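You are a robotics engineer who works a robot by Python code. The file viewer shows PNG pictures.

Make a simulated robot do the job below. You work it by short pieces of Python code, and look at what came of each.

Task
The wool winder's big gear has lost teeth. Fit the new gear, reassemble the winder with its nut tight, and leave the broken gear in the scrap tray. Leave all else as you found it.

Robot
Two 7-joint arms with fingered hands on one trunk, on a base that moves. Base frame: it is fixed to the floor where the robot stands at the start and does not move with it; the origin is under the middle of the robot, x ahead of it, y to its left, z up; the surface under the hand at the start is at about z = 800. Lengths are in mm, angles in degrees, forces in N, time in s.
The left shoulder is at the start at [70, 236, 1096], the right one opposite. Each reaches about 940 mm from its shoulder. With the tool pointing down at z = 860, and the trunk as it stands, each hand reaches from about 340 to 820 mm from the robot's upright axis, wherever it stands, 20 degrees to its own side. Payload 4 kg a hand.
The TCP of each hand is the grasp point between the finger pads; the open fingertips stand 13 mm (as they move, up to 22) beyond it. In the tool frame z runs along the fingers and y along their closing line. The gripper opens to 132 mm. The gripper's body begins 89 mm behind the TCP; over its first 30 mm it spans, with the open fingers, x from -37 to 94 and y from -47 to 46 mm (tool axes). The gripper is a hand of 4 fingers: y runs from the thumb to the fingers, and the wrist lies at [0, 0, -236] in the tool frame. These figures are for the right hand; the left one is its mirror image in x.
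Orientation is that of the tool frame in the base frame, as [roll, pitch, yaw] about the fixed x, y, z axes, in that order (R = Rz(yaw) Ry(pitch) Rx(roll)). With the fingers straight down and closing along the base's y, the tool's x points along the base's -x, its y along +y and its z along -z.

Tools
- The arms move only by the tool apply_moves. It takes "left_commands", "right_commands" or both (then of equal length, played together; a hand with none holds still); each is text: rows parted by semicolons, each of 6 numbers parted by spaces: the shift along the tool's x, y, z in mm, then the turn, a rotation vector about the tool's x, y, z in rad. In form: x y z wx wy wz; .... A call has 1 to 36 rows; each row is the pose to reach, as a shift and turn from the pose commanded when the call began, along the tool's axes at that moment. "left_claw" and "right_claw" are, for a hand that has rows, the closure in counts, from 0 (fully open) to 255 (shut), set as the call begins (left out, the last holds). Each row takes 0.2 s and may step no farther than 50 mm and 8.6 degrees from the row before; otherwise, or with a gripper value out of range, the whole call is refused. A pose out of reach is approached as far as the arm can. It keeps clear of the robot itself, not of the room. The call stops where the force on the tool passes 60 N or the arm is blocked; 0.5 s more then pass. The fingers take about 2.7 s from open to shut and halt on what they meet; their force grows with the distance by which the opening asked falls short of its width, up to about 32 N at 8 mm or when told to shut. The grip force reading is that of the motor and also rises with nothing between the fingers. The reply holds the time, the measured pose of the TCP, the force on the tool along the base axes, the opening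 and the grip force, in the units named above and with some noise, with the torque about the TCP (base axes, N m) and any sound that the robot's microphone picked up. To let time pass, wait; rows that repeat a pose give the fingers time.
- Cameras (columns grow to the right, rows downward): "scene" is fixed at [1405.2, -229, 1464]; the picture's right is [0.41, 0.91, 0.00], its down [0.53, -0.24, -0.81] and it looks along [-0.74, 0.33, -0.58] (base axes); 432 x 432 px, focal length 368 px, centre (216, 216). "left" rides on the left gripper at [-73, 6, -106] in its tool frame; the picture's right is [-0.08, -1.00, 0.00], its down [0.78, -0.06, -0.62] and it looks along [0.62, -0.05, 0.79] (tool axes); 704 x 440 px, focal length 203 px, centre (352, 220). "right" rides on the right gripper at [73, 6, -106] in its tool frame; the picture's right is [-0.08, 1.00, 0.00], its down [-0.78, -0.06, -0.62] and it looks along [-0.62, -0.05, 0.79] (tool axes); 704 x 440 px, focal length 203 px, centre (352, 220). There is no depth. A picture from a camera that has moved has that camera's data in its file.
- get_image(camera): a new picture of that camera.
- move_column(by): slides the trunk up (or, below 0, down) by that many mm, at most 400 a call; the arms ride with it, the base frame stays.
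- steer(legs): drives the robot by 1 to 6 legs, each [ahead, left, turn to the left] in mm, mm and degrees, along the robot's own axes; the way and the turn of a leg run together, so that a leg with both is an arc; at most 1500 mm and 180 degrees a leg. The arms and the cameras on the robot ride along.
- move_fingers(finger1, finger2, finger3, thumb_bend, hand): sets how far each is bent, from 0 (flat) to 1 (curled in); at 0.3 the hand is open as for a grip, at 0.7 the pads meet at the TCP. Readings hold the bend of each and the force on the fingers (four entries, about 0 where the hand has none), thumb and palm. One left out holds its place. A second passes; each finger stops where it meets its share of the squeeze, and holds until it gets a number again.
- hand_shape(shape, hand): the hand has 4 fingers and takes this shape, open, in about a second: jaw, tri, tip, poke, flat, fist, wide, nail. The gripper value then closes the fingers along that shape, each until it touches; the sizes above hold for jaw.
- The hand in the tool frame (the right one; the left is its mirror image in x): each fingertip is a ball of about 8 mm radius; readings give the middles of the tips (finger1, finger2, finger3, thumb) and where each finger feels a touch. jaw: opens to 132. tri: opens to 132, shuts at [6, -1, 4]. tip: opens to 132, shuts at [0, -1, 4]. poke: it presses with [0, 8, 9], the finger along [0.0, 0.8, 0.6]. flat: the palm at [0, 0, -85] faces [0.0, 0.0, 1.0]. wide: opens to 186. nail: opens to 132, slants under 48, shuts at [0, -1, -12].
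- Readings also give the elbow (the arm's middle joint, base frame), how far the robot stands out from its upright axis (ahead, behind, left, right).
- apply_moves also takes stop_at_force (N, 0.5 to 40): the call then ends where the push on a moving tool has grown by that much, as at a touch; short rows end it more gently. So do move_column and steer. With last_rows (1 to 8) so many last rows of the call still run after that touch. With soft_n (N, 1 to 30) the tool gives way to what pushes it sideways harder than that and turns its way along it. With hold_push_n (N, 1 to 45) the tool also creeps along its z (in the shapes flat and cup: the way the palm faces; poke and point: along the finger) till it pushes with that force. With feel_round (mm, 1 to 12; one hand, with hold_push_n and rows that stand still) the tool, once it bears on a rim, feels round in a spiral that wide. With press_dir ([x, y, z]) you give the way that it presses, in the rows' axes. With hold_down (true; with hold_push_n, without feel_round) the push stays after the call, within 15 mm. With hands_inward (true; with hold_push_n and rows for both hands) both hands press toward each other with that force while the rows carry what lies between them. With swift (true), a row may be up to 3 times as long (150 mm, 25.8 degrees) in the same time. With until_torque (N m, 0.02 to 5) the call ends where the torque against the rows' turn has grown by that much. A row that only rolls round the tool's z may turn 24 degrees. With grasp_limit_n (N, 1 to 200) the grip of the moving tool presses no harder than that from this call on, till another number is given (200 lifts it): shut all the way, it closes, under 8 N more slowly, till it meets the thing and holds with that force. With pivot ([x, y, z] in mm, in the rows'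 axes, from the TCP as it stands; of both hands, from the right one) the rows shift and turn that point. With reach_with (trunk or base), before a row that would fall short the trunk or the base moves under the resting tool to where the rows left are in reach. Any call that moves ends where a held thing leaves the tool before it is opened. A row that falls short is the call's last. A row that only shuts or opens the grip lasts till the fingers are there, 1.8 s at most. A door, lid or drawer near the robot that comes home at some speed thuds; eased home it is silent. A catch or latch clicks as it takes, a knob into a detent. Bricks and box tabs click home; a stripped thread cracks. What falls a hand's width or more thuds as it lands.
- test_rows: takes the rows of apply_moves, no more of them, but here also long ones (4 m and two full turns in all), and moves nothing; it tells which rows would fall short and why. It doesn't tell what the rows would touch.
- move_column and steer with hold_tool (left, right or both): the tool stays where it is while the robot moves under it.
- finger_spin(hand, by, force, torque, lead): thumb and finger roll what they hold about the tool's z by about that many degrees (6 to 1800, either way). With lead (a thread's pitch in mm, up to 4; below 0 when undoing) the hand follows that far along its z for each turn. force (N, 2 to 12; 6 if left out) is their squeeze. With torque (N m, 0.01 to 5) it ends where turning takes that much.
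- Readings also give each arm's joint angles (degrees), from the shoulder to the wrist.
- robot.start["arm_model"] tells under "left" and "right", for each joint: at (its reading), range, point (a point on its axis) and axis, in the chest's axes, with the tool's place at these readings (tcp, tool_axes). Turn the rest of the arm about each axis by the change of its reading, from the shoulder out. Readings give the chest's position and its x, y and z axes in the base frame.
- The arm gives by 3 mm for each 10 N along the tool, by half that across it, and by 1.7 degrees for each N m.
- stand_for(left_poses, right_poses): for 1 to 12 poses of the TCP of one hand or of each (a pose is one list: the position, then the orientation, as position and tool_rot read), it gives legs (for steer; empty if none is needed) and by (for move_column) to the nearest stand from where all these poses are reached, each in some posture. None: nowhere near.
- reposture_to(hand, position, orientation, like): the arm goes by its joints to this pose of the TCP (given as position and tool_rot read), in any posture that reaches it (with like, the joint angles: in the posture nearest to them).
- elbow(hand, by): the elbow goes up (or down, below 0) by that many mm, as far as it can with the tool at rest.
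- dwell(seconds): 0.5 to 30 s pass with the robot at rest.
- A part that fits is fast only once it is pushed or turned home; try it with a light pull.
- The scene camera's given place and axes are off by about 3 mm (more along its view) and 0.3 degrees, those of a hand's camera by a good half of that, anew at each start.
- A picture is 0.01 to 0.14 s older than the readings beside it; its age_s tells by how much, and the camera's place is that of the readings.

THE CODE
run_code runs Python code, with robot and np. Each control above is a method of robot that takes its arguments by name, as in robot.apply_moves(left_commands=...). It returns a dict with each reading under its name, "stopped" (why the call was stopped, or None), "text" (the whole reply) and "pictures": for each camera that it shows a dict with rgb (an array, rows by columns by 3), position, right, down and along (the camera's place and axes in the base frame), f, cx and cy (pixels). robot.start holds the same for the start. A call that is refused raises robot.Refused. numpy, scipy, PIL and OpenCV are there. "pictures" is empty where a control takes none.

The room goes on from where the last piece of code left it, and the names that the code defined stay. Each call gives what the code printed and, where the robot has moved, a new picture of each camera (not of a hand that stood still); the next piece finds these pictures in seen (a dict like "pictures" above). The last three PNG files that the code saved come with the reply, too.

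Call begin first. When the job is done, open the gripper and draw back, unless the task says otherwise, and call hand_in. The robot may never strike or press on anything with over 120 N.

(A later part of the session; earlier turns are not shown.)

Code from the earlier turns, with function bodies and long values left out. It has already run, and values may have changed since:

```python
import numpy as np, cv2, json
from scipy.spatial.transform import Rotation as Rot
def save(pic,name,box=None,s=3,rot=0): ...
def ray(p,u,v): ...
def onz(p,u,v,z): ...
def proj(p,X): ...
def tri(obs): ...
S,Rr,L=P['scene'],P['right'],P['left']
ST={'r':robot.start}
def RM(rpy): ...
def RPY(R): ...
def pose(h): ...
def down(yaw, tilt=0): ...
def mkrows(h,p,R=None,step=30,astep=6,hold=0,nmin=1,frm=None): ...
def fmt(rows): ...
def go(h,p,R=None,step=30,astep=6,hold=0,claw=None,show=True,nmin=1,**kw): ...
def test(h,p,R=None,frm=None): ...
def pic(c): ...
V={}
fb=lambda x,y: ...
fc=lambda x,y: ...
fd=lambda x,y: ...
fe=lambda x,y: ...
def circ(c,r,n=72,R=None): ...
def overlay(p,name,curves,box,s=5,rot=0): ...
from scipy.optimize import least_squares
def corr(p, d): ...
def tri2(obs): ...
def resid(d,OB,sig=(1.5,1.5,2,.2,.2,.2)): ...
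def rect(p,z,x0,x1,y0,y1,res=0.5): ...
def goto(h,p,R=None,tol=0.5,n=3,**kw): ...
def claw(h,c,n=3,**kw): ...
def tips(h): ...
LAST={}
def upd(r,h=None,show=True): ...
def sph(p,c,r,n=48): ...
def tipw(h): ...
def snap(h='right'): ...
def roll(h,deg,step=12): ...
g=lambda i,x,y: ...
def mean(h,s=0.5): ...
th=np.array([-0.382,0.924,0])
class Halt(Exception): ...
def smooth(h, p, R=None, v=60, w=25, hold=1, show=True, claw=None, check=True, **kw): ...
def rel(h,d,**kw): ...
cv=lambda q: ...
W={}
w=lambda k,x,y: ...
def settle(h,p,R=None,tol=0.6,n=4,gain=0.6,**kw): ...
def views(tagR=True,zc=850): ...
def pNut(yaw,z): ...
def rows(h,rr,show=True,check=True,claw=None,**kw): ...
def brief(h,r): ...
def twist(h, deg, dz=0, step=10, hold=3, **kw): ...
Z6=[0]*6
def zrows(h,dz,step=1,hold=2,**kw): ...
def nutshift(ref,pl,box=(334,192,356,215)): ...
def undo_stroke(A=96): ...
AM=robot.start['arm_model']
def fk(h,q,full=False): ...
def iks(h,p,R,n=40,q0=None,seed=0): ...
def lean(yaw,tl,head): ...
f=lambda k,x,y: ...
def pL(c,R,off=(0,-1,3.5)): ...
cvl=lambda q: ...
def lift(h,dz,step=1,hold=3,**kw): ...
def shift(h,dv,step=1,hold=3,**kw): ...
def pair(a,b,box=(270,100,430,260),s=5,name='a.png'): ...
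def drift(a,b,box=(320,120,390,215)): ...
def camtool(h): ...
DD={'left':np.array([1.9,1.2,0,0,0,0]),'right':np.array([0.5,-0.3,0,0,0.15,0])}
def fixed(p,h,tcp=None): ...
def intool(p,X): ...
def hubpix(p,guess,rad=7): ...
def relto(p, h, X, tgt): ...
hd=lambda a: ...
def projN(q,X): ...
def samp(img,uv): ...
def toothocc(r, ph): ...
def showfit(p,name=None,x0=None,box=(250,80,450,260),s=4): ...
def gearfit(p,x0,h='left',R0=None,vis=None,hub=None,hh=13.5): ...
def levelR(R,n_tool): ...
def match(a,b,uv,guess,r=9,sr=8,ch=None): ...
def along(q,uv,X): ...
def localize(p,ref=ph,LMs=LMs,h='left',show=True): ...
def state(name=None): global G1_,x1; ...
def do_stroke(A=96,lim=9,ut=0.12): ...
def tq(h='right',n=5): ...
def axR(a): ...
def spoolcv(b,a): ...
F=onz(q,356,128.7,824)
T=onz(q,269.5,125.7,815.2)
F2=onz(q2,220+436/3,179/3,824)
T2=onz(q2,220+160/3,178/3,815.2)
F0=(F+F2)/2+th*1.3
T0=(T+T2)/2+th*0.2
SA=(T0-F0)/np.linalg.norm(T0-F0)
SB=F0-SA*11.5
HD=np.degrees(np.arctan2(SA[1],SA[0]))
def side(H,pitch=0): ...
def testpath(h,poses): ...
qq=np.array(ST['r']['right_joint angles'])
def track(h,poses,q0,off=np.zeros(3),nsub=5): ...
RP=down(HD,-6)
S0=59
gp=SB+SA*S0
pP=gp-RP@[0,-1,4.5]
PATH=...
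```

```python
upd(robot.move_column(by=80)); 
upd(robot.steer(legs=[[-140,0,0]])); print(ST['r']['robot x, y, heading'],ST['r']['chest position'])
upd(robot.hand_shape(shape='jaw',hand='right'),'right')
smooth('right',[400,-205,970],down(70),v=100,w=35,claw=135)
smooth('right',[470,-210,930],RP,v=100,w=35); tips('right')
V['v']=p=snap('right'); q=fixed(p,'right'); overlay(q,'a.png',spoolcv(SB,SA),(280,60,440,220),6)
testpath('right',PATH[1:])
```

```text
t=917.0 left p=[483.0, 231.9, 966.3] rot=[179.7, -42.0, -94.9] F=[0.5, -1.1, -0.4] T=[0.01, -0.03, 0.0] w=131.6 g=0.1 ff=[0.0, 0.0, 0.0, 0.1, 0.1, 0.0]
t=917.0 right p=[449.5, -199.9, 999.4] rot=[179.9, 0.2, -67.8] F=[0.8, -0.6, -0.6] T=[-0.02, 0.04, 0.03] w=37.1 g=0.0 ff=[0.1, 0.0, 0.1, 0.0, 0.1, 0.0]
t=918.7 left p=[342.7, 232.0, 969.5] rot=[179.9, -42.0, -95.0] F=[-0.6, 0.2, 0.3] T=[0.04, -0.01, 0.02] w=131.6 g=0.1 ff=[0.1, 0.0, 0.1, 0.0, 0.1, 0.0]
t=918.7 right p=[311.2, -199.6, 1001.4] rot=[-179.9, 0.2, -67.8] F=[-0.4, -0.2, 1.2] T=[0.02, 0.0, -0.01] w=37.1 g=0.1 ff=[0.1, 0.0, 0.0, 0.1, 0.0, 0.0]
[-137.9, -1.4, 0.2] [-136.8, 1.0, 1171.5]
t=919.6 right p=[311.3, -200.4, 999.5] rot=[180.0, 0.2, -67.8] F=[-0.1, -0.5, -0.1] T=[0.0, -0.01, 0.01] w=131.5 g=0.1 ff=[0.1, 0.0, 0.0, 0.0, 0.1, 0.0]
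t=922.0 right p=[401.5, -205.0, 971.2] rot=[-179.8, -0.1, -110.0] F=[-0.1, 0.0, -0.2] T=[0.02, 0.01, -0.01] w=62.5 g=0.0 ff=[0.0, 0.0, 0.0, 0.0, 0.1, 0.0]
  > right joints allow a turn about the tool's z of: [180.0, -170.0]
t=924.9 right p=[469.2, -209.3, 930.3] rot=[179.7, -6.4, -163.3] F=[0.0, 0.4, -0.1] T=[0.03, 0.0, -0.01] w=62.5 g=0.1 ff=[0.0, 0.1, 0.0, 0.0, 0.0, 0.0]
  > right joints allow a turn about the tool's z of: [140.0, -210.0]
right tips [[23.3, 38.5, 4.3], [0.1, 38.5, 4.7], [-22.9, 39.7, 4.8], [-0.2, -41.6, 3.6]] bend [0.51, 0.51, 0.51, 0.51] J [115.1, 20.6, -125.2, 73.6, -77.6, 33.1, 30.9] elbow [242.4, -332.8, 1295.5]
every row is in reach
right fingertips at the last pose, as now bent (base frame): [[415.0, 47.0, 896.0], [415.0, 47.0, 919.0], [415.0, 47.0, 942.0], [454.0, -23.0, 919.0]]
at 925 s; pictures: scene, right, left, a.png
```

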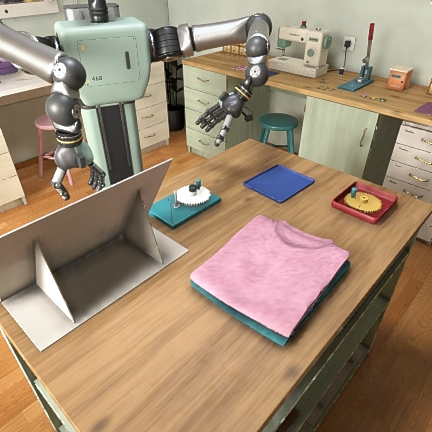

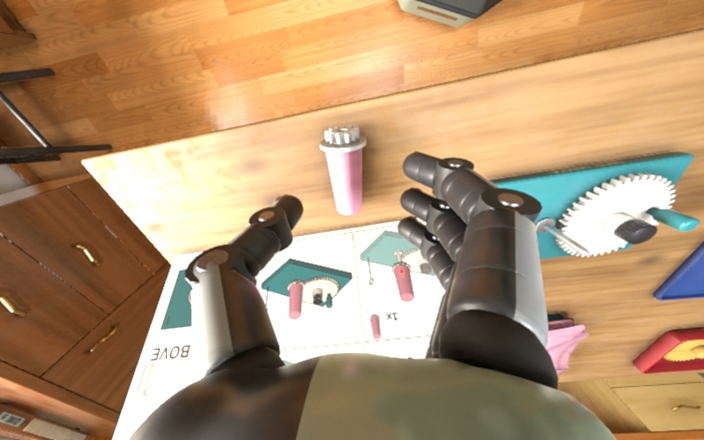

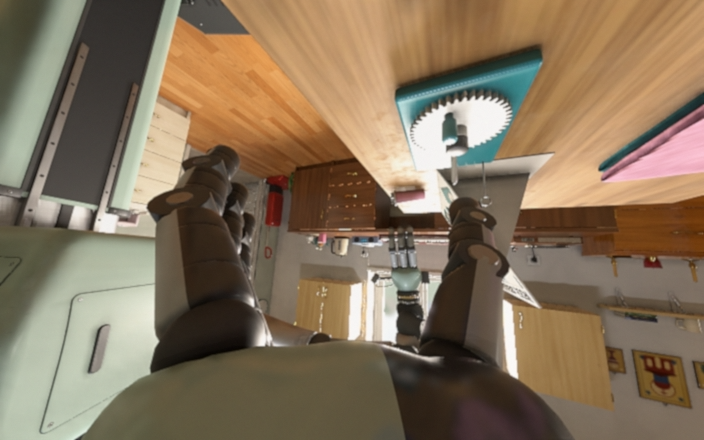

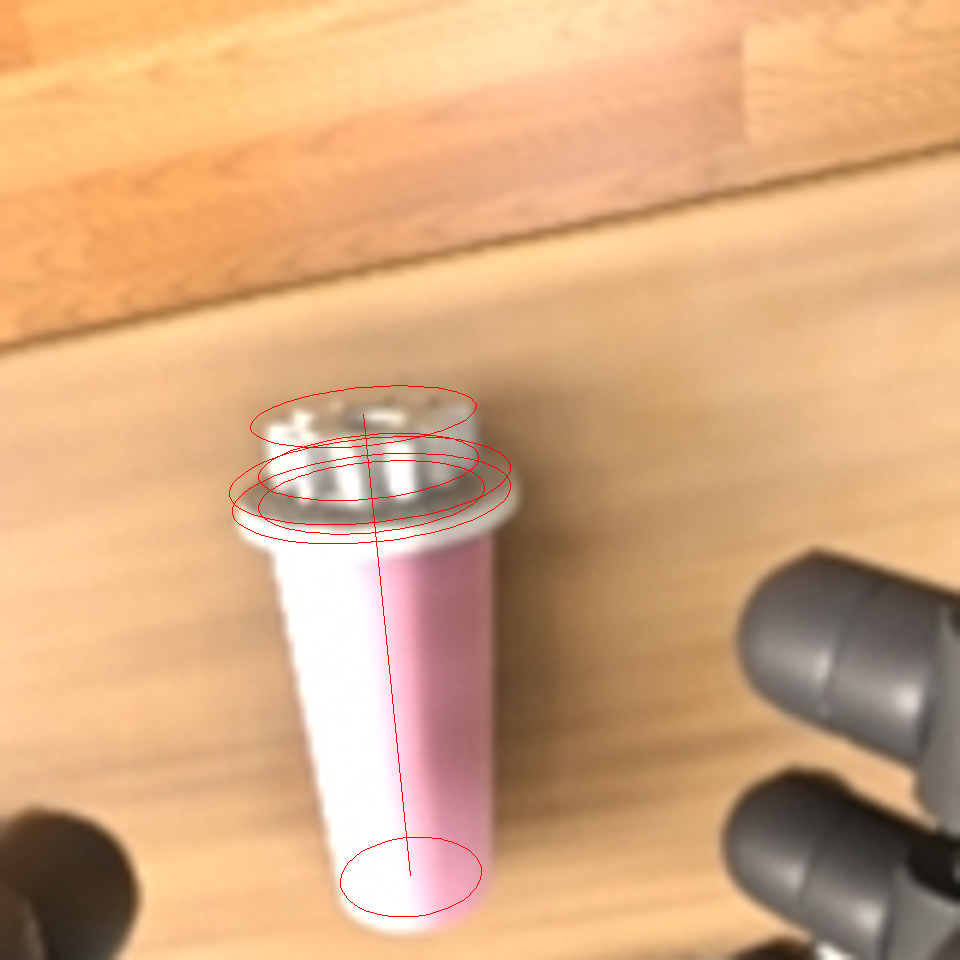

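```python
smooth('left',[490,230,930],down(88,-42),v=100)
smooth('left',[497,200,890],down(88,-42),v=60); tips('left')
for p_,R_ in [([490,-190,900],down(20,25)),([480,-160,915],down(25,55)),([470,-130,925],down(30,90)),([440,-20,950],down(30,90)),([485,44,950],down(30,90))]:
    smooth('right',p_,R_,v=70,w=22,show=False); brief('right',LAST); print('    ',ST['r']['right_joint angles'],ST['r']['right_elbow'],[l for l in LAST['text'].split('\n') if 'reach' in l])
W['w']=snap('left'); V['w']=snap('right')
save(W['w'],'a.png',(150,110,450,330),4,180)
```

```text
t=928.8 left p=[489.3, 229.7, 931.3] rot=[180.0, -42.1, -92.1] F=[0.2, 0.2, 0.2] T=[0.0, 0.0, -0.02] w=131.6 g=0.1 ff=[0.0, 0.0, 0.1, 0.0, 0.0, 0.0]
  > left joints allow a turn about the tool's z of: [140.0, -240.0]
t=931.2 left p=[497.5, 199.6, 890.2] rot=[180.0, -42.1, -92.1] F=[-0.2, 0.1, -1.2] T=[0.03, 0.05, -0.02] w=131.6 g=0.0 ff=[0.0, 0.0, 0.1, 0.1, 0.0, 0.0]
  > left joints allow a turn about the tool's z of: [150.0, -240.0]
left tips [[-22.9, 73.8, 4.6], [0.7, 73.7, 5.3], [22.2, 73.2, 5.1], [0.1, -76.1, 4.5]] bend [0.3, 0.3, 0.3, 0.3] J [100.0, 43.3, -115.7, 72.4, -46.8, 47.8, -48.3] elbow [201.9, 455.0, 1203.0]
r t=934.1 p=[489.8, -189.9, 900.3] rp=[-179.9, 24.8] yaw=20.1 F=[0.6, 0.1, 0.8] T=[0.01, 0.02, 0.0] w=62.5 ff=[0.1, 0.0, 0.0, 0.0] touch=[]  
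     [113.0, 41.8, -119.9, 105.1, -53.4, -4.1, 42.2] [190.9, -447.8, 1266.8] []
r t=937.2 p=[480.0, -159.1, 914.4] rp=[179.7, 55.5] yaw=24.7 F=[-0.4, -0.3, 0.4] T=[-0.02, -0.03, 0.02] w=62.5 ff=[0.0, 0.0, 0.0, 0.1] touch=[]  
     [103.6, 58.5, -122.7, 123.6, -16.6, -33.4, 18.3] [132.7, -518.7, 1202.7] []
r t=940.1 p=[470.2, -130.4, 925.3] rp=[-161.2, 89.5] yaw=48.6 F=[-1.0, -0.1, -0.2] T=[0.01, 0.01, 0.0] w=62.5 ff=[0.0, 0.0, 0.0, 0.0] touch=[]  
     [71.8, 57.0, -121.8, 117.7, 51.4, -20.3, -31.4] [126.5, -512.7, 1086.9] []
r t=943.4 p=[438.2, -19.0, 948.1] rp=[11.7, 89.7] yaw=221.9 F=[-0.7, 0.2, 1.1] T=[-0.02, 0.01, -0.02] w=62.5 ff=[0.0, 0.0, 0.1, 0.0] touch=[]  
     [65.8, 42.1, -115.9, 122.0, 59.7, -33.6, -46.6] [177.1, -447.8, 1044.3] []
r t=946.3 p=[486.5, 42.3, 952.3] rp=[-112.4, 89.7] yaw=97.7 F=[-0.1, 0.5, -0.4] T=[-0.03, 0.0, -0.01] w=62.5 ff=[0.0, 0.0, 0.1, 0.0] touch=[]  
     [67.8, 31.8, -111.5, 111.1, 52.5, -39.0, -39.4] [217.1, -394.0, 1041.7] []
at 947 s; pictures: scene, right, left, a.png
```

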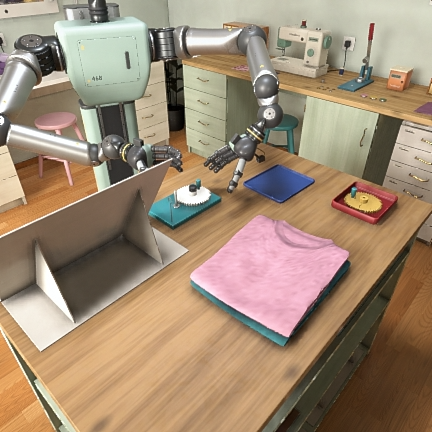

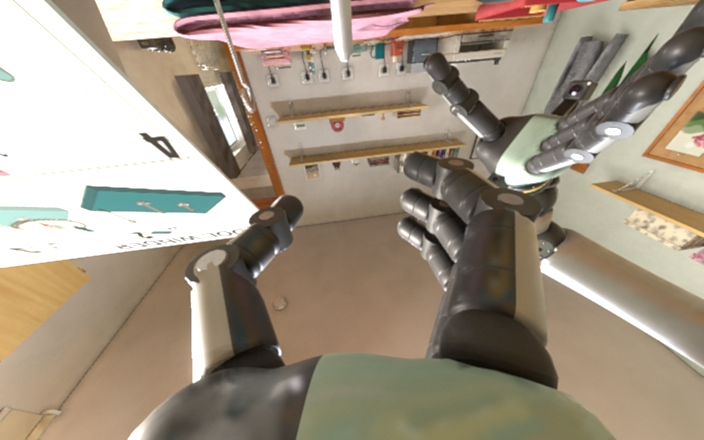

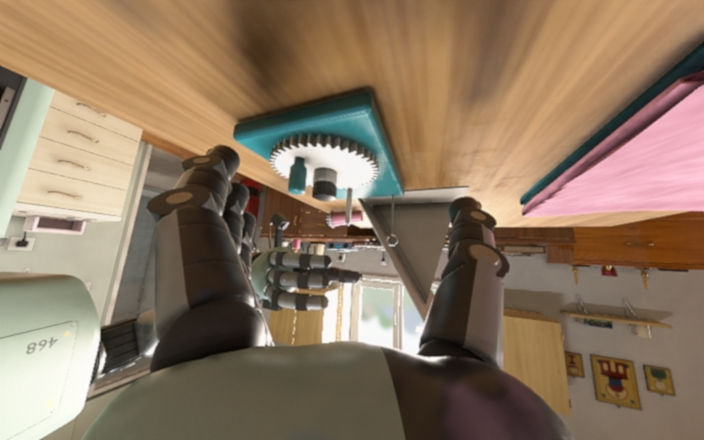

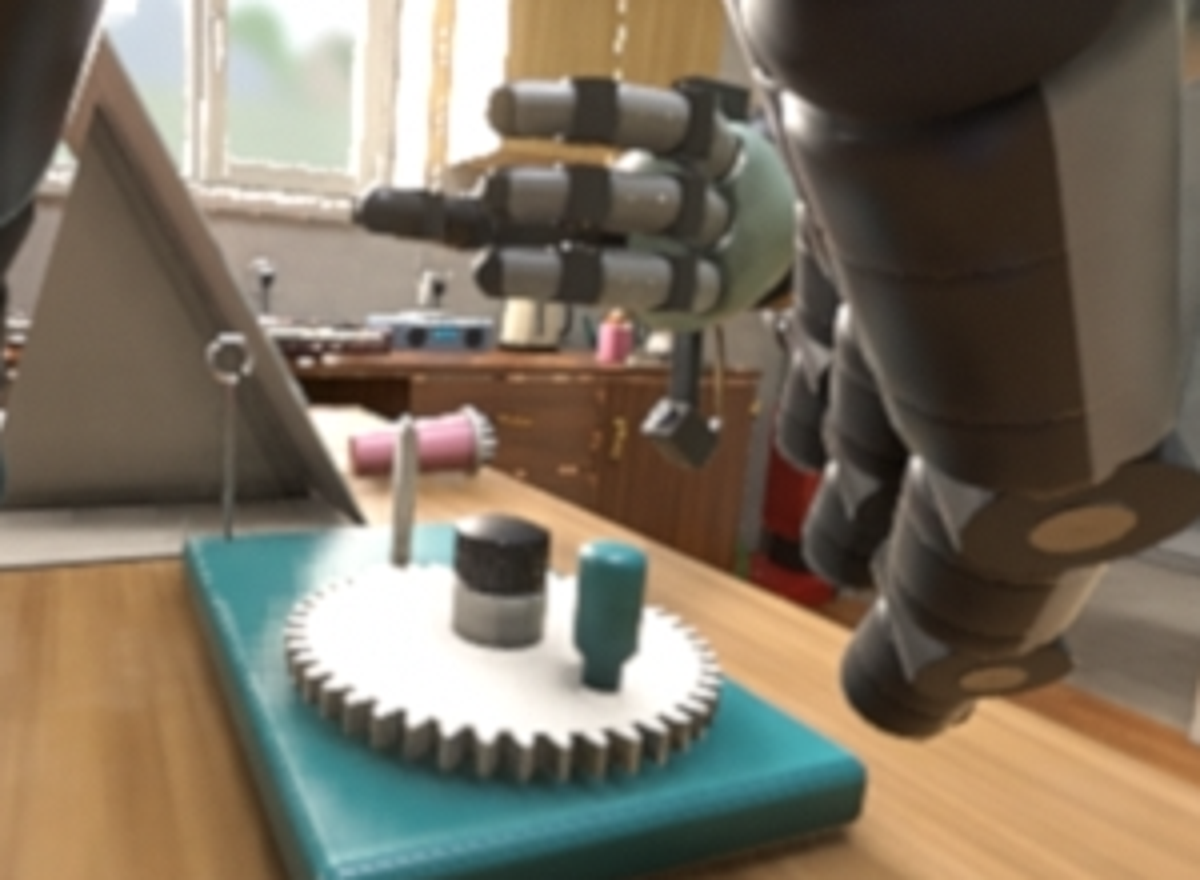

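```python
S0=61; gp=SB+SA*S0; pP=gp-RP@[0,-1,4.5]
for p_,R_ in [([440,-20,950],down(30,90)),([470,-130,950],down(30,90)),([480,-160,935],down(25,55)),([490,-190,910],down(20,25)),(pP+[0,0,50],RP)]:
    smooth('right',p_,R_,v=90,w=30,show=False); brief('right',LAST); print('    ',ST['r']['right_joint angles'],ST['r']['right_elbow'],[l for l in LAST['text'].split('\n') if 'reach' in l])
V['x']=p=snap('right'); q=fixed(p,'right')
def jawtips(p): return [p['tcp'][0]+p['tcp'][1]@np.array(t) for t in p['tips']]
overlay(q,'a.png',spoolcv(SB,SA)+[sph(q,t,8) for t in jawtips(p)],(270,80,440,260),6)
```

```text
r t=948.9 p=[439.8, -18.9, 949.3] rp=[-123.0, 89.7] yaw=87.1 F=[-1.4, 0.3, -0.1] T=[0.03, -0.02, -0.02] w=62.5 ff=[0.0, 0.1, 0.0, 0.0] touch=[]  
     [66.5, 42.2, -116.4, 122.2, 59.5, -34.1, -46.4] [179.8, -449.3, 1047.0] []
r t=952.1 p=[468.8, -130.6, 948.6] rp=[22.7, 89.6] yaw=232.7 F=[0.3, 0.3, 0.2] T=[-0.03, 0.0, 0.0] w=62.5 ff=[0.1, 0.0, 0.0, 0.1] touch=[]  
     [73.2, 58.9, -120.4, 120.4, 49.6, -20.7, -31.2] [124.0, -517.7, 1097.0] []
r t=954.5 p=[480.7, -158.8, 935.2] rp=[179.6, 55.1] yaw=24.5 F=[0.0, 0.6, 0.3] T=[0.0, 0.04, 0.01] w=62.5 ff=[0.0, 0.0, 0.0, 0.0] touch=[]  
     [103.5, 60.3, -115.7, 124.8, -24.9, -31.7, 21.9] [125.0, -524.0, 1197.0] []
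r t=956.7 p=[488.9, -191.6, 910.8] rp=[-179.8, 24.9] yaw=19.9 F=[0.1, 0.3, 0.0] T=[0.0, -0.02, -0.03] w=62.5 ff=[0.0, 0.0, 0.1, 0.0] touch=[]  
     [111.1, 43.3, -113.8, 105.1, -58.6, -4.5, 41.5] [189.9, -452.6, 1251.0] []
r t=959.6 p=[498.9, -206.0, 870.7] rp=[180.0, -6.1] yaw=16.8 F=[-0.8, -0.2, -0.2] T=[-0.01, -0.02, 0.01] w=62.5 ff=[0.0, 0.1, 0.1, 0.1] touch=[]  
     [107.3, 16.4, -125.7, 63.1, -75.4, 31.0, 26.8] [259.5, -310.2, 1250.2] []
at 960 s; pictures: scene, right, a.png
```

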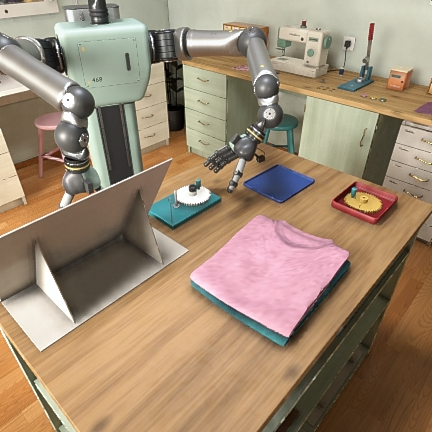

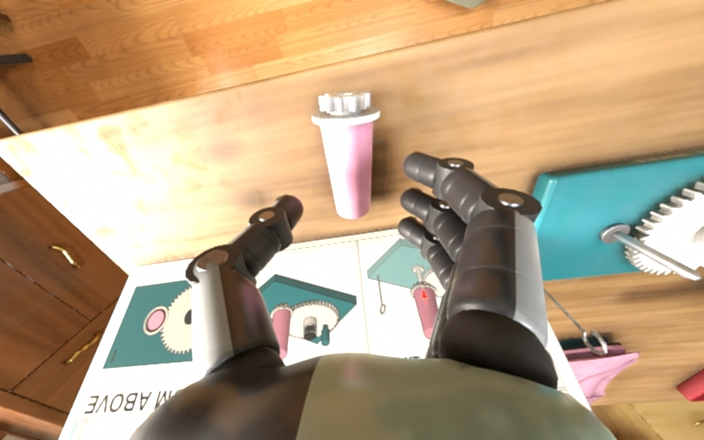

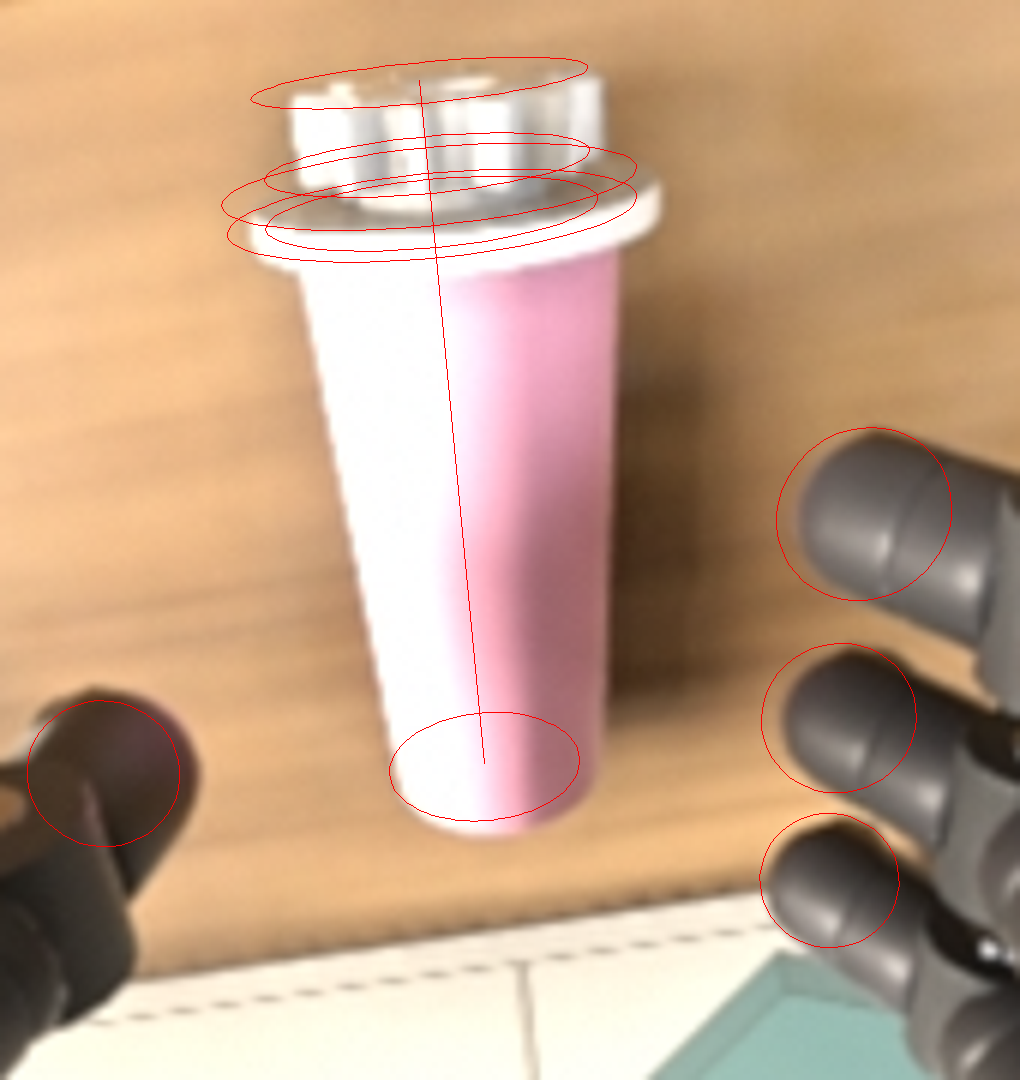

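```python
DD['right']=np.array([-0.7,-0.3,0,0,0,0])
p=V['x']; q=fixed(p,'right')
Fx=onz(q,270+455/6,80+218/6,823.5); Tx=onz(q,270+499/6,80+772/6,815)
print(Fx,Tx,np.linalg.norm(Tx-Fx)); SA=(Tx-Fx)/np.linalg.norm(Tx-Fx); SB=Fx-SA*12; HD=np.degrees(np.arctan2(SA[1],SA[0])); print(HD)
RP=down(HD,-5.9); gp=SB+SA*S0; pP=gp-RP@[0,-1.2,4.3]; print(pP,pose('right')[0])
smooth('right',pP+[0,0,6],RP,v=25,stop_at_force=3)
V['y']=p=snap('right'); q=fixed(p,'right')
overlay(q,'a.png',spoolcv(SB,SA)+[sph(q,t,8) for t in jawtips(p)],(270,80,440,270),6)
```

```text
[ 453.33 -221.21  823.5 ] [ 529.65 -198.92  815.  ] 79.96049773441275
16.285649500111354
[ 500.19 -206.27  822.57] [ 499.1 -205.9  870.9]
t=963.2 right p=[498.6, -208.5, 829.0] rot=[-180.0, -6.0, -163.5] F=[-0.5, 0.5, -0.6] T=[0.01, 0.02, 0.01] w=62.5 g=0.0 ff=[0.0, 0.0, 0.0, 0.0, 0.0, 0.0]
  > right joints allow a turn about the tool's z of: [150.0, -210.0]
at 964 s; pictures: scene, right, a.png
```

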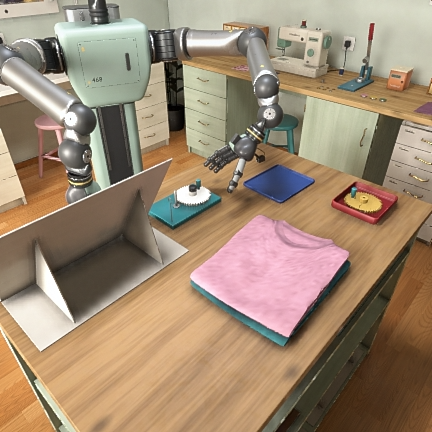

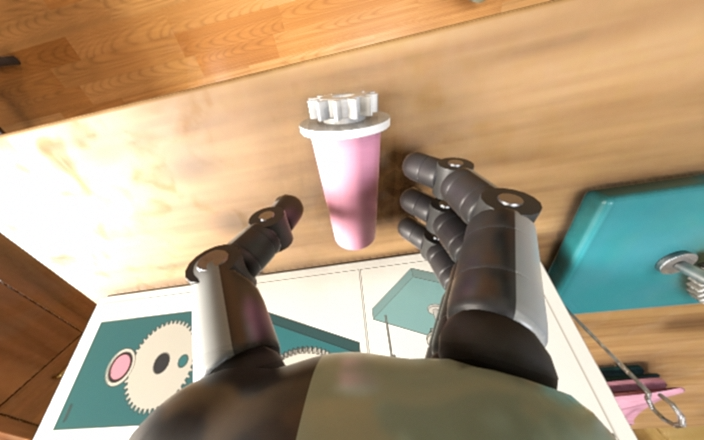

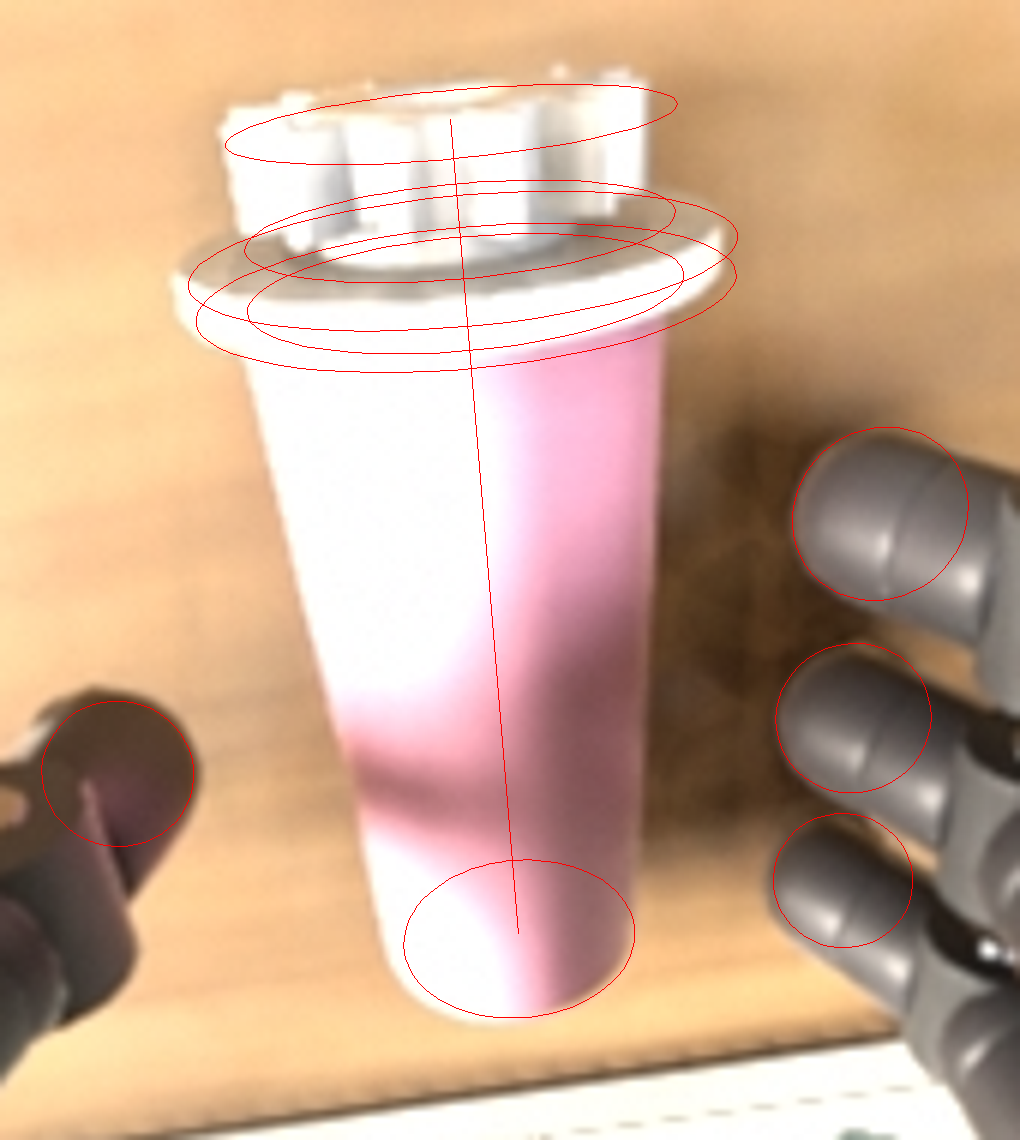

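```python
Z=[]
lift('right',-8,step=2,hold=2); Z.append(pose('right')[0][2]+8)
r=lift('right',-14,step=0.6,hold=0,stop_at_force=2,check=False); mean('right'); tips('right')
p0,R0=pose('right')
for t in LAST.get('right_touch',[]) or []:
    if t: print('touch world',p0+R0@t,'below TCP',(R0@t)[2])
V['z']=p=snap('right'); q=fixed(p,'right')
overlay(q,'a.png',spoolcv(SB,SA)+[sph(q,t,8) for t in jawtips(p)],(270,80,440,280),6)
```

```text
r t=965.0 p=[498.5, -207.5, 821.0] rp=[-180.0, -6.0] yaw=16.4 F=[0.15, -0.37, -0.18]m T=[0.02, 0.03, 0.0] w=62.5 ff=[0.1, 0.0, 0.1, 0.0] touch=[]  
r t=968.1 p=[500.0, -208.1, 816.9] rp=[-180.0, -6.0] yaw=16.5 F=[-0.1, 0.2, 0.1] T=[-0.02, -0.03, 0.02] w=62.4 ff=[0.1, 0.0, 0.4, 0.1] touch=[[-27.8, 40.2, 14.5]] stopped in row 13 (right hand): the force on the tool changed by as much as was asked; the commanded pose now lies on the row's line, as far along as the tool got 
right pos [500.0, -208.1, 816.9] rot [-179.9, -6.0, -163.6] meanF [-0.23, -0.24, 0.16] T [0.01, 0.01, -0.03] w 62.4 ff [0.1, 0.0, 0.4, 0.0, 0.0, 0.1] touch [None, None, [-28.1, 40.3, 13.7], None]
right tips [[23.3, 38.5, 4.3], [0.1, 38.5, 4.7], [-22.9, 39.7, 4.8], [-0.2, -41.6, 3.6]] bend [0.51, 0.51, 0.51, 0.51] J [101.5, 16.1, -125.7, 60.9, -71.7, 27.8, 27.8] elbow [270.6, -309.8, 1214.8]
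right_touch [None, None, [-28.1, 40.3, 13.7], None]
touch world [ 514.06 -161.98  800.27] below TCP -16.632130453548235
at 969 s; pictures: scene, right, a.png
```

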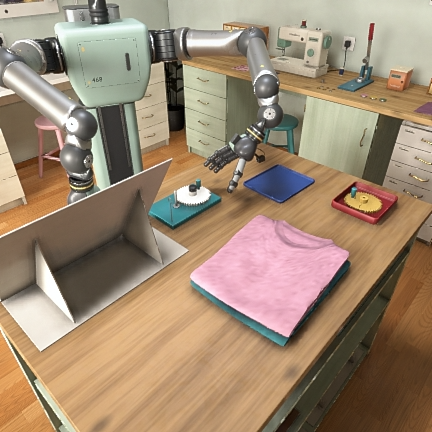

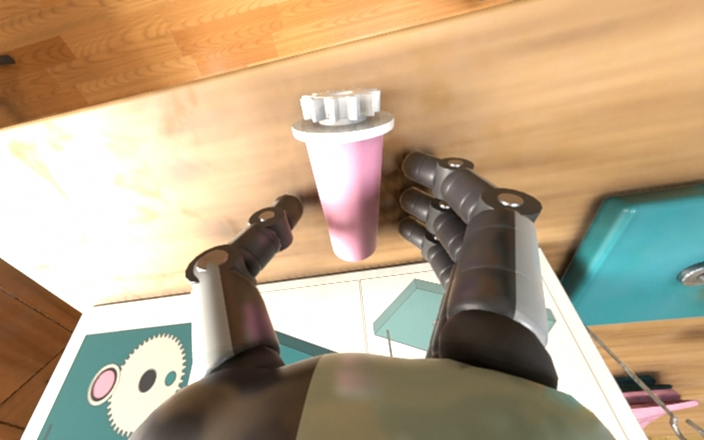

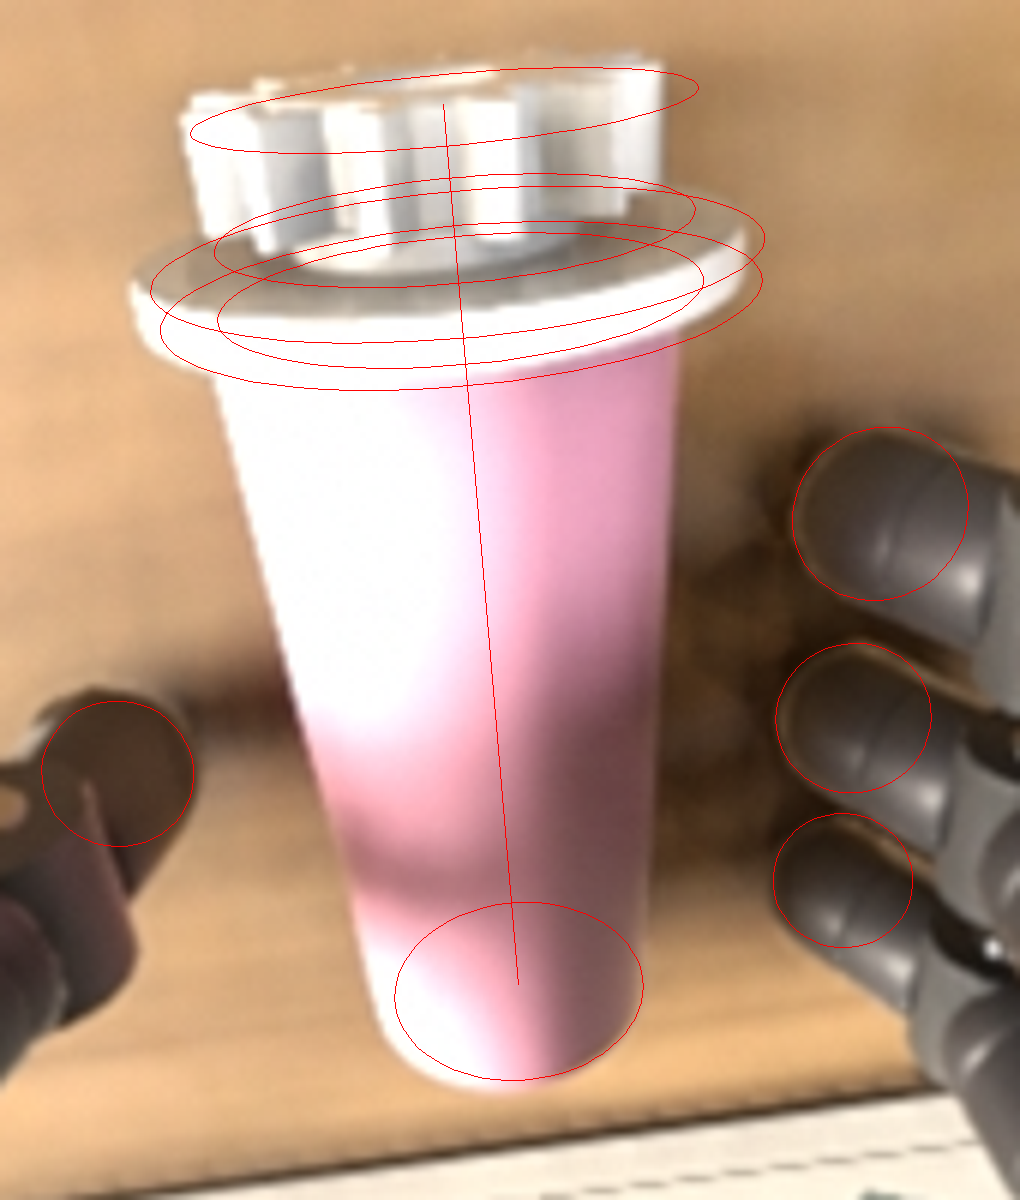

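```python
lift('right',6.5,step=1.5)
SP0=snap('right')
rows('right',[Z6]*8,claw=255,grasp_limit_n=16); rows('right',[Z6]*4); tips('right')
SP1=snap('right'); pair(SP0,SP1,(270,80,440,280),4.5)
```

```text
r t=970.8 p=[500.4, -207.9, 823.6] rp=[180.0, -6.0] yaw=16.3 F=[0.01, -0.04, 0.08]m T=[0.01, 0.0, 0.01] w=62.6 ff=[0.0, 0.0, 0.0, 0.0] touch=[]  
r t=974.3 p=[500.3, -207.9, 823.5] rp=[180.0, -6.0] yaw=16.3 F=[-0.12, 0.05, 0.12]m T=[0.0, 0.0, 0.0] w=28.6 ff=[5.6, 5.6, 4.8, 16.1] touch=[[23.0, 16.9, 4.9], [1.0, 17.0, 4.4], [-23.3, 17.4, 4.6], [-0.2, -16.9, 3.9]]  
r t=975.2 p=[500.4, -207.9, 823.5] rp=[180.0, -6.0] yaw=16.3 F=[-0.11, -0.13, -0.07]m T=[0.0, -0.02, 0.0] w=28.6 ff=[5.7, 5.6, 4.9, 16.3] touch=[[22.8, 16.3, 5.5], [0.5, 16.9, 4.0], [-22.0, 16.9, 4.6], [0.2, -17.3, 3.7]]  
right tips [[23.3, 23.6, 4.6], [-0.7, 23.0, 4.5], [-23.3, 21.7, 4.9], [-0.1, -23.3, 3.1]] bend [0.61, 0.61, 0.61, 0.61] J [102.1, 16.1, -125.6, 61.0, -72.2, 28.1, 27.6] elbow [268.0, -307.5, 1217.1]
right_touch [[22.8, 16.3, 5.5], [0.5, 16.9, 4.0], [-22.0, 16.9, 4.6], [0.2, -17.3, 3.7]]
at 976 s; pictures: scene, right, a.png
```

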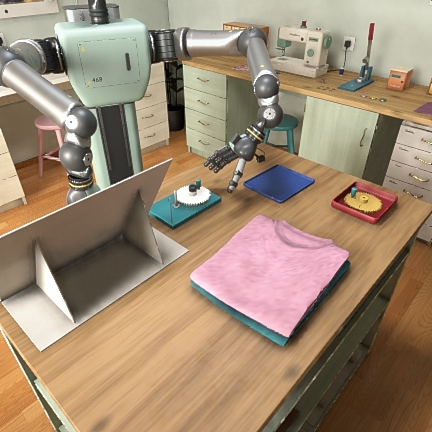

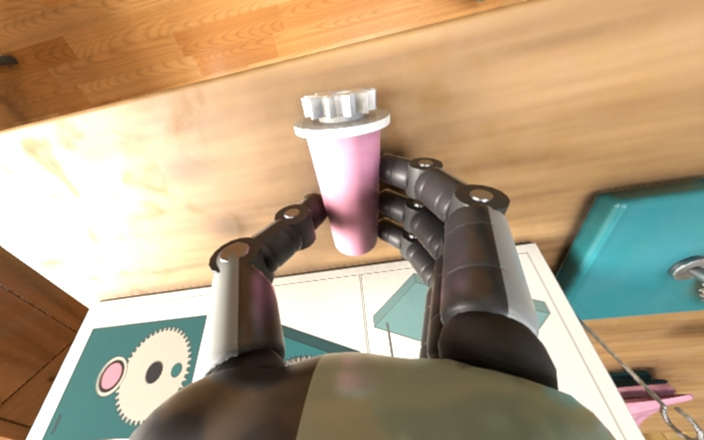

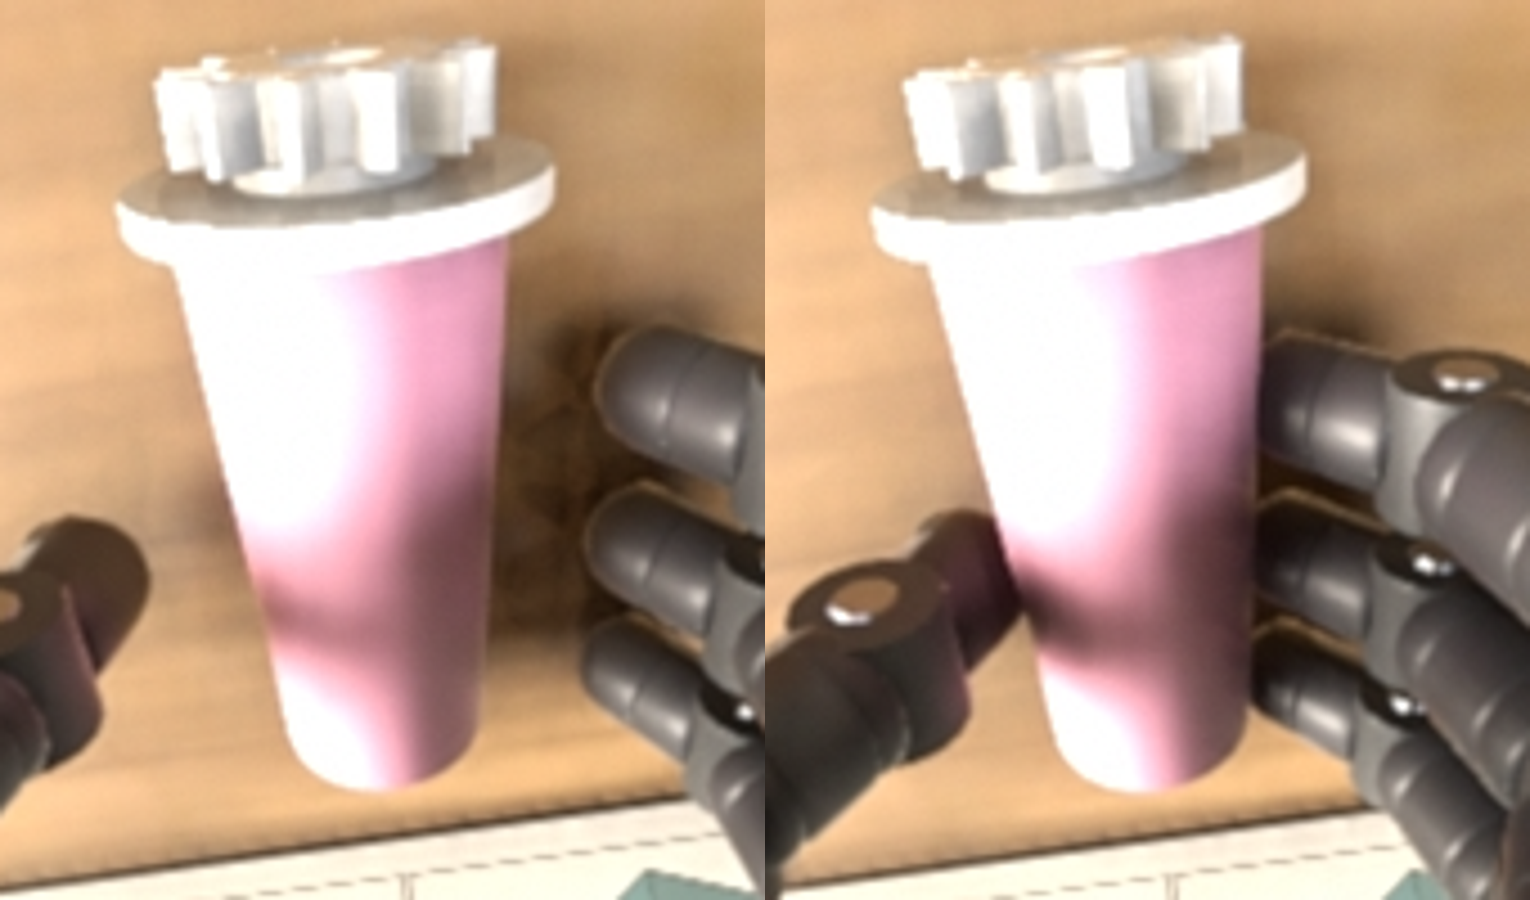

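```python
import inspect
print(pose('right')); print(pose('left'))
```

```text
(array([ 500.4, -207.9,  823.5]), array([[-0.95, -0.28, -0.1 ],
       [-0.28,  0.96, -0.03],
       [ 0.1 ,  0.  , -0.99]]))
(array([498. , 200.2, 889.6]), array([[-0.03, -1.  , -0.02],
       [-0.74,  0.04, -0.67],
       [ 0.67, -0.  , -0.74]]))
at 976 s; pictures: none, as the robot has not moved
```

```python
r=lift('right',10,step=1,hold=3)
A1=snap('right'); brief('right',ST['r'])
r=lift('right',22,step=2,hold=3)
A2=snap('right'); brief('right',ST['r'])
pair(SP1,A2,box=(200,40,520,400),s=2.2,name='a.png')
```

```text
r t=978.4 p=[500.2, -207.5, 833.1] rp=[180.0, -6.0] yaw=16.3 F=[-0.22, 0.11, -0.79]m T=[0.02, 0.03, -0.05] w=29.1 ff=[5.5, 5.5, 5.7, 16.7] touch=[[22.8, 17.2, 5.2], [0.0, 16.9, 3.6], [-23.4, 16.2, 3.0], [-0.8, -17.1, 3.9]]  
r t=978.9 p=[500.2, -207.4, 833.0] rp=[180.0, -6.0] yaw=16.3 F=[-0.03, 0.09, -0.55]m T=[-0.03, -0.01, 0.0] w=29.1 ff=[5.5, 5.5, 5.7, 16.8] touch=[[22.7, 17.0, 4.6], [-0.5, 17.0, 4.1], [-23.1, 15.8, 2.9], [-0.5, -17.2, 3.5]]  thud
r t=981.8 p=[500.1, -207.8, 855.4] rp=[180.0, -6.0] yaw=16.3 F=[-0.12, -0.21, -0.27]m T=[-0.02, -0.01, 0.01] w=28.5 ff=[5.2, 5.2, 4.7, 15.2] touch=[[23.0, 15.6, 5.1], [0.4, 15.8, 3.7], [-23.3, 16.0, 4.4], [0.1, -17.2, 3.8]]  
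r t=982.3 p=[500.1, -207.8, 855.4] rp=[180.0, -6.0] yaw=16.3 F=[0.08, -0.18, -0.44]m T=[0.0, -0.01, -0.02] w=28.5 ff=[5.2, 5.2, 4.6, 15.1] touch=[[23.3, 16.0, 5.1], [-0.8, 16.5, 3.8], [-22.2, 16.3, 4.1], [0.2, -17.1, 4.1]]  thud
at 982 s; pictures: scene, right, a.png
```

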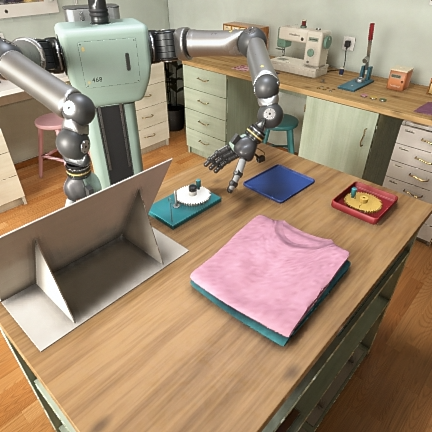

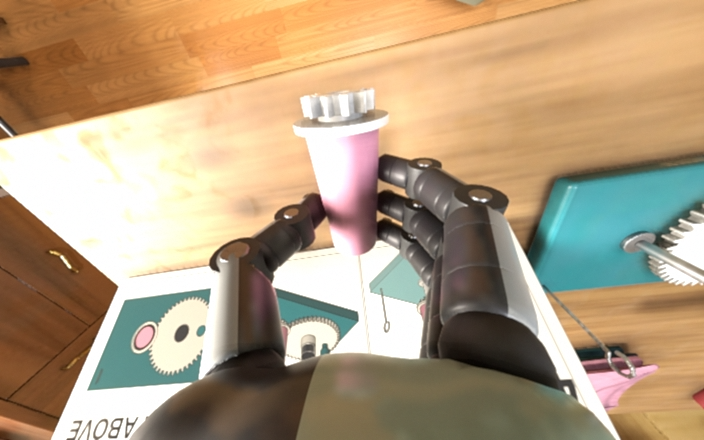

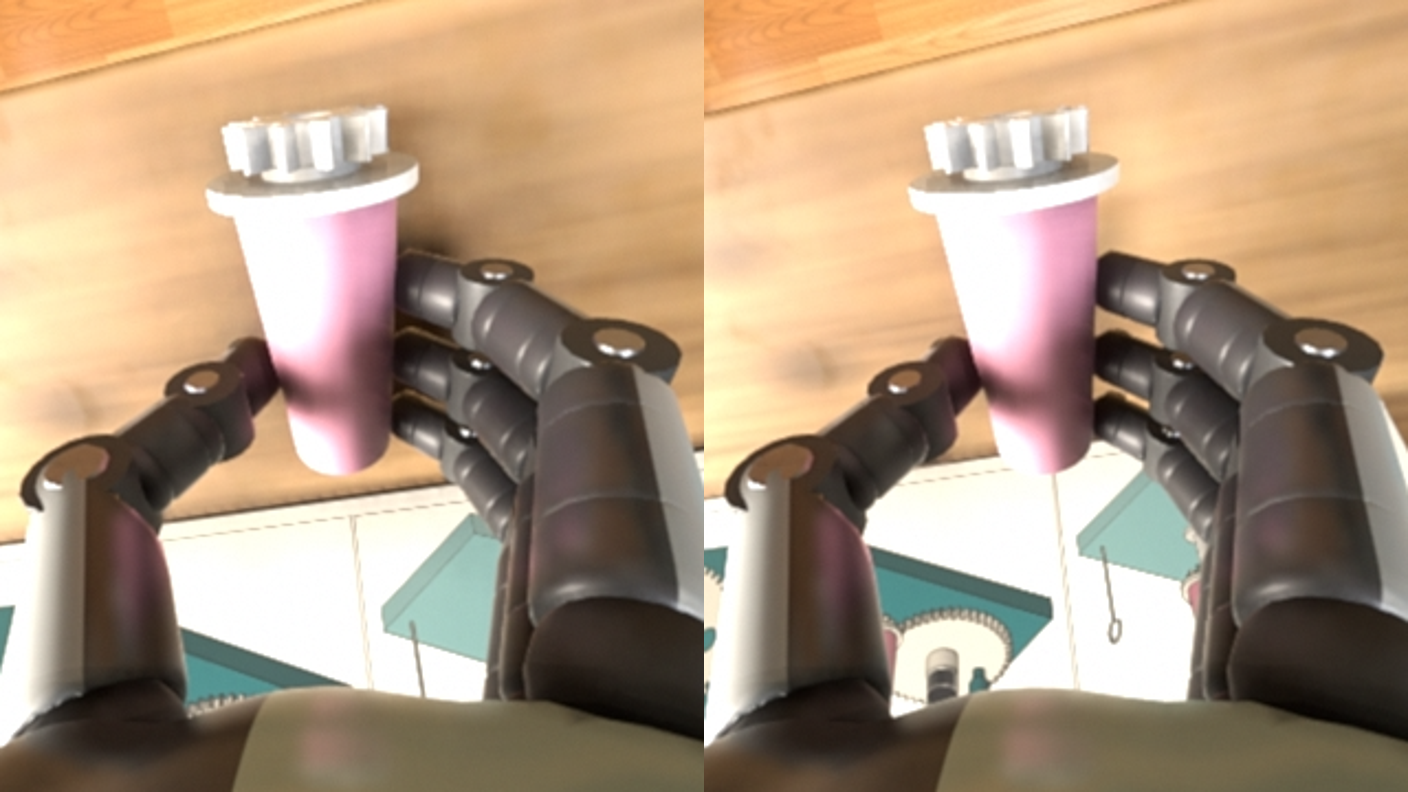

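```python
print('heard in last reply:',LAST.get('heard'))
ST['r'].pop('heard',None)
r=smooth('right',[490,-190,900],down(20,25),v=35,w=10)
A3=snap('right'); brief('right',LAST)
pair(A2,A3,box=(200,40,520,400),s=2.2,name='a.png')
```

```text
heard in last reply: None
t=987.6 right p=[489.4, -190.6, 900.2] rot=[-179.9, 24.7, -160.0] F=[0.3, -0.8, -0.3] T=[0.0, -0.02, -0.02] w=28.0 g=16.0 ff=[5.1, 5.3, 4.6, 0.0, 15.0, 0.0]
  > right joints allow a turn about the tool's z of: [140.0, -220.0]
r t=988.1 p=[489.4, -190.6, 900.1] rp=[-179.9, 24.7] yaw=20.0 F=[0.37, -0.32, -0.99]m T=[0.0, -0.01, 0.02] w=28.0 ff=[5.2, 5.1, 4.6, 14.9] touch=[[22.7, 15.7, 5.3], [-0.7, 15.6, 4.1], [-23.5, 16.1, 4.1], [0.0, -18.3, 5.5]]
at 988 s; pictures: scene, right, a.png
```

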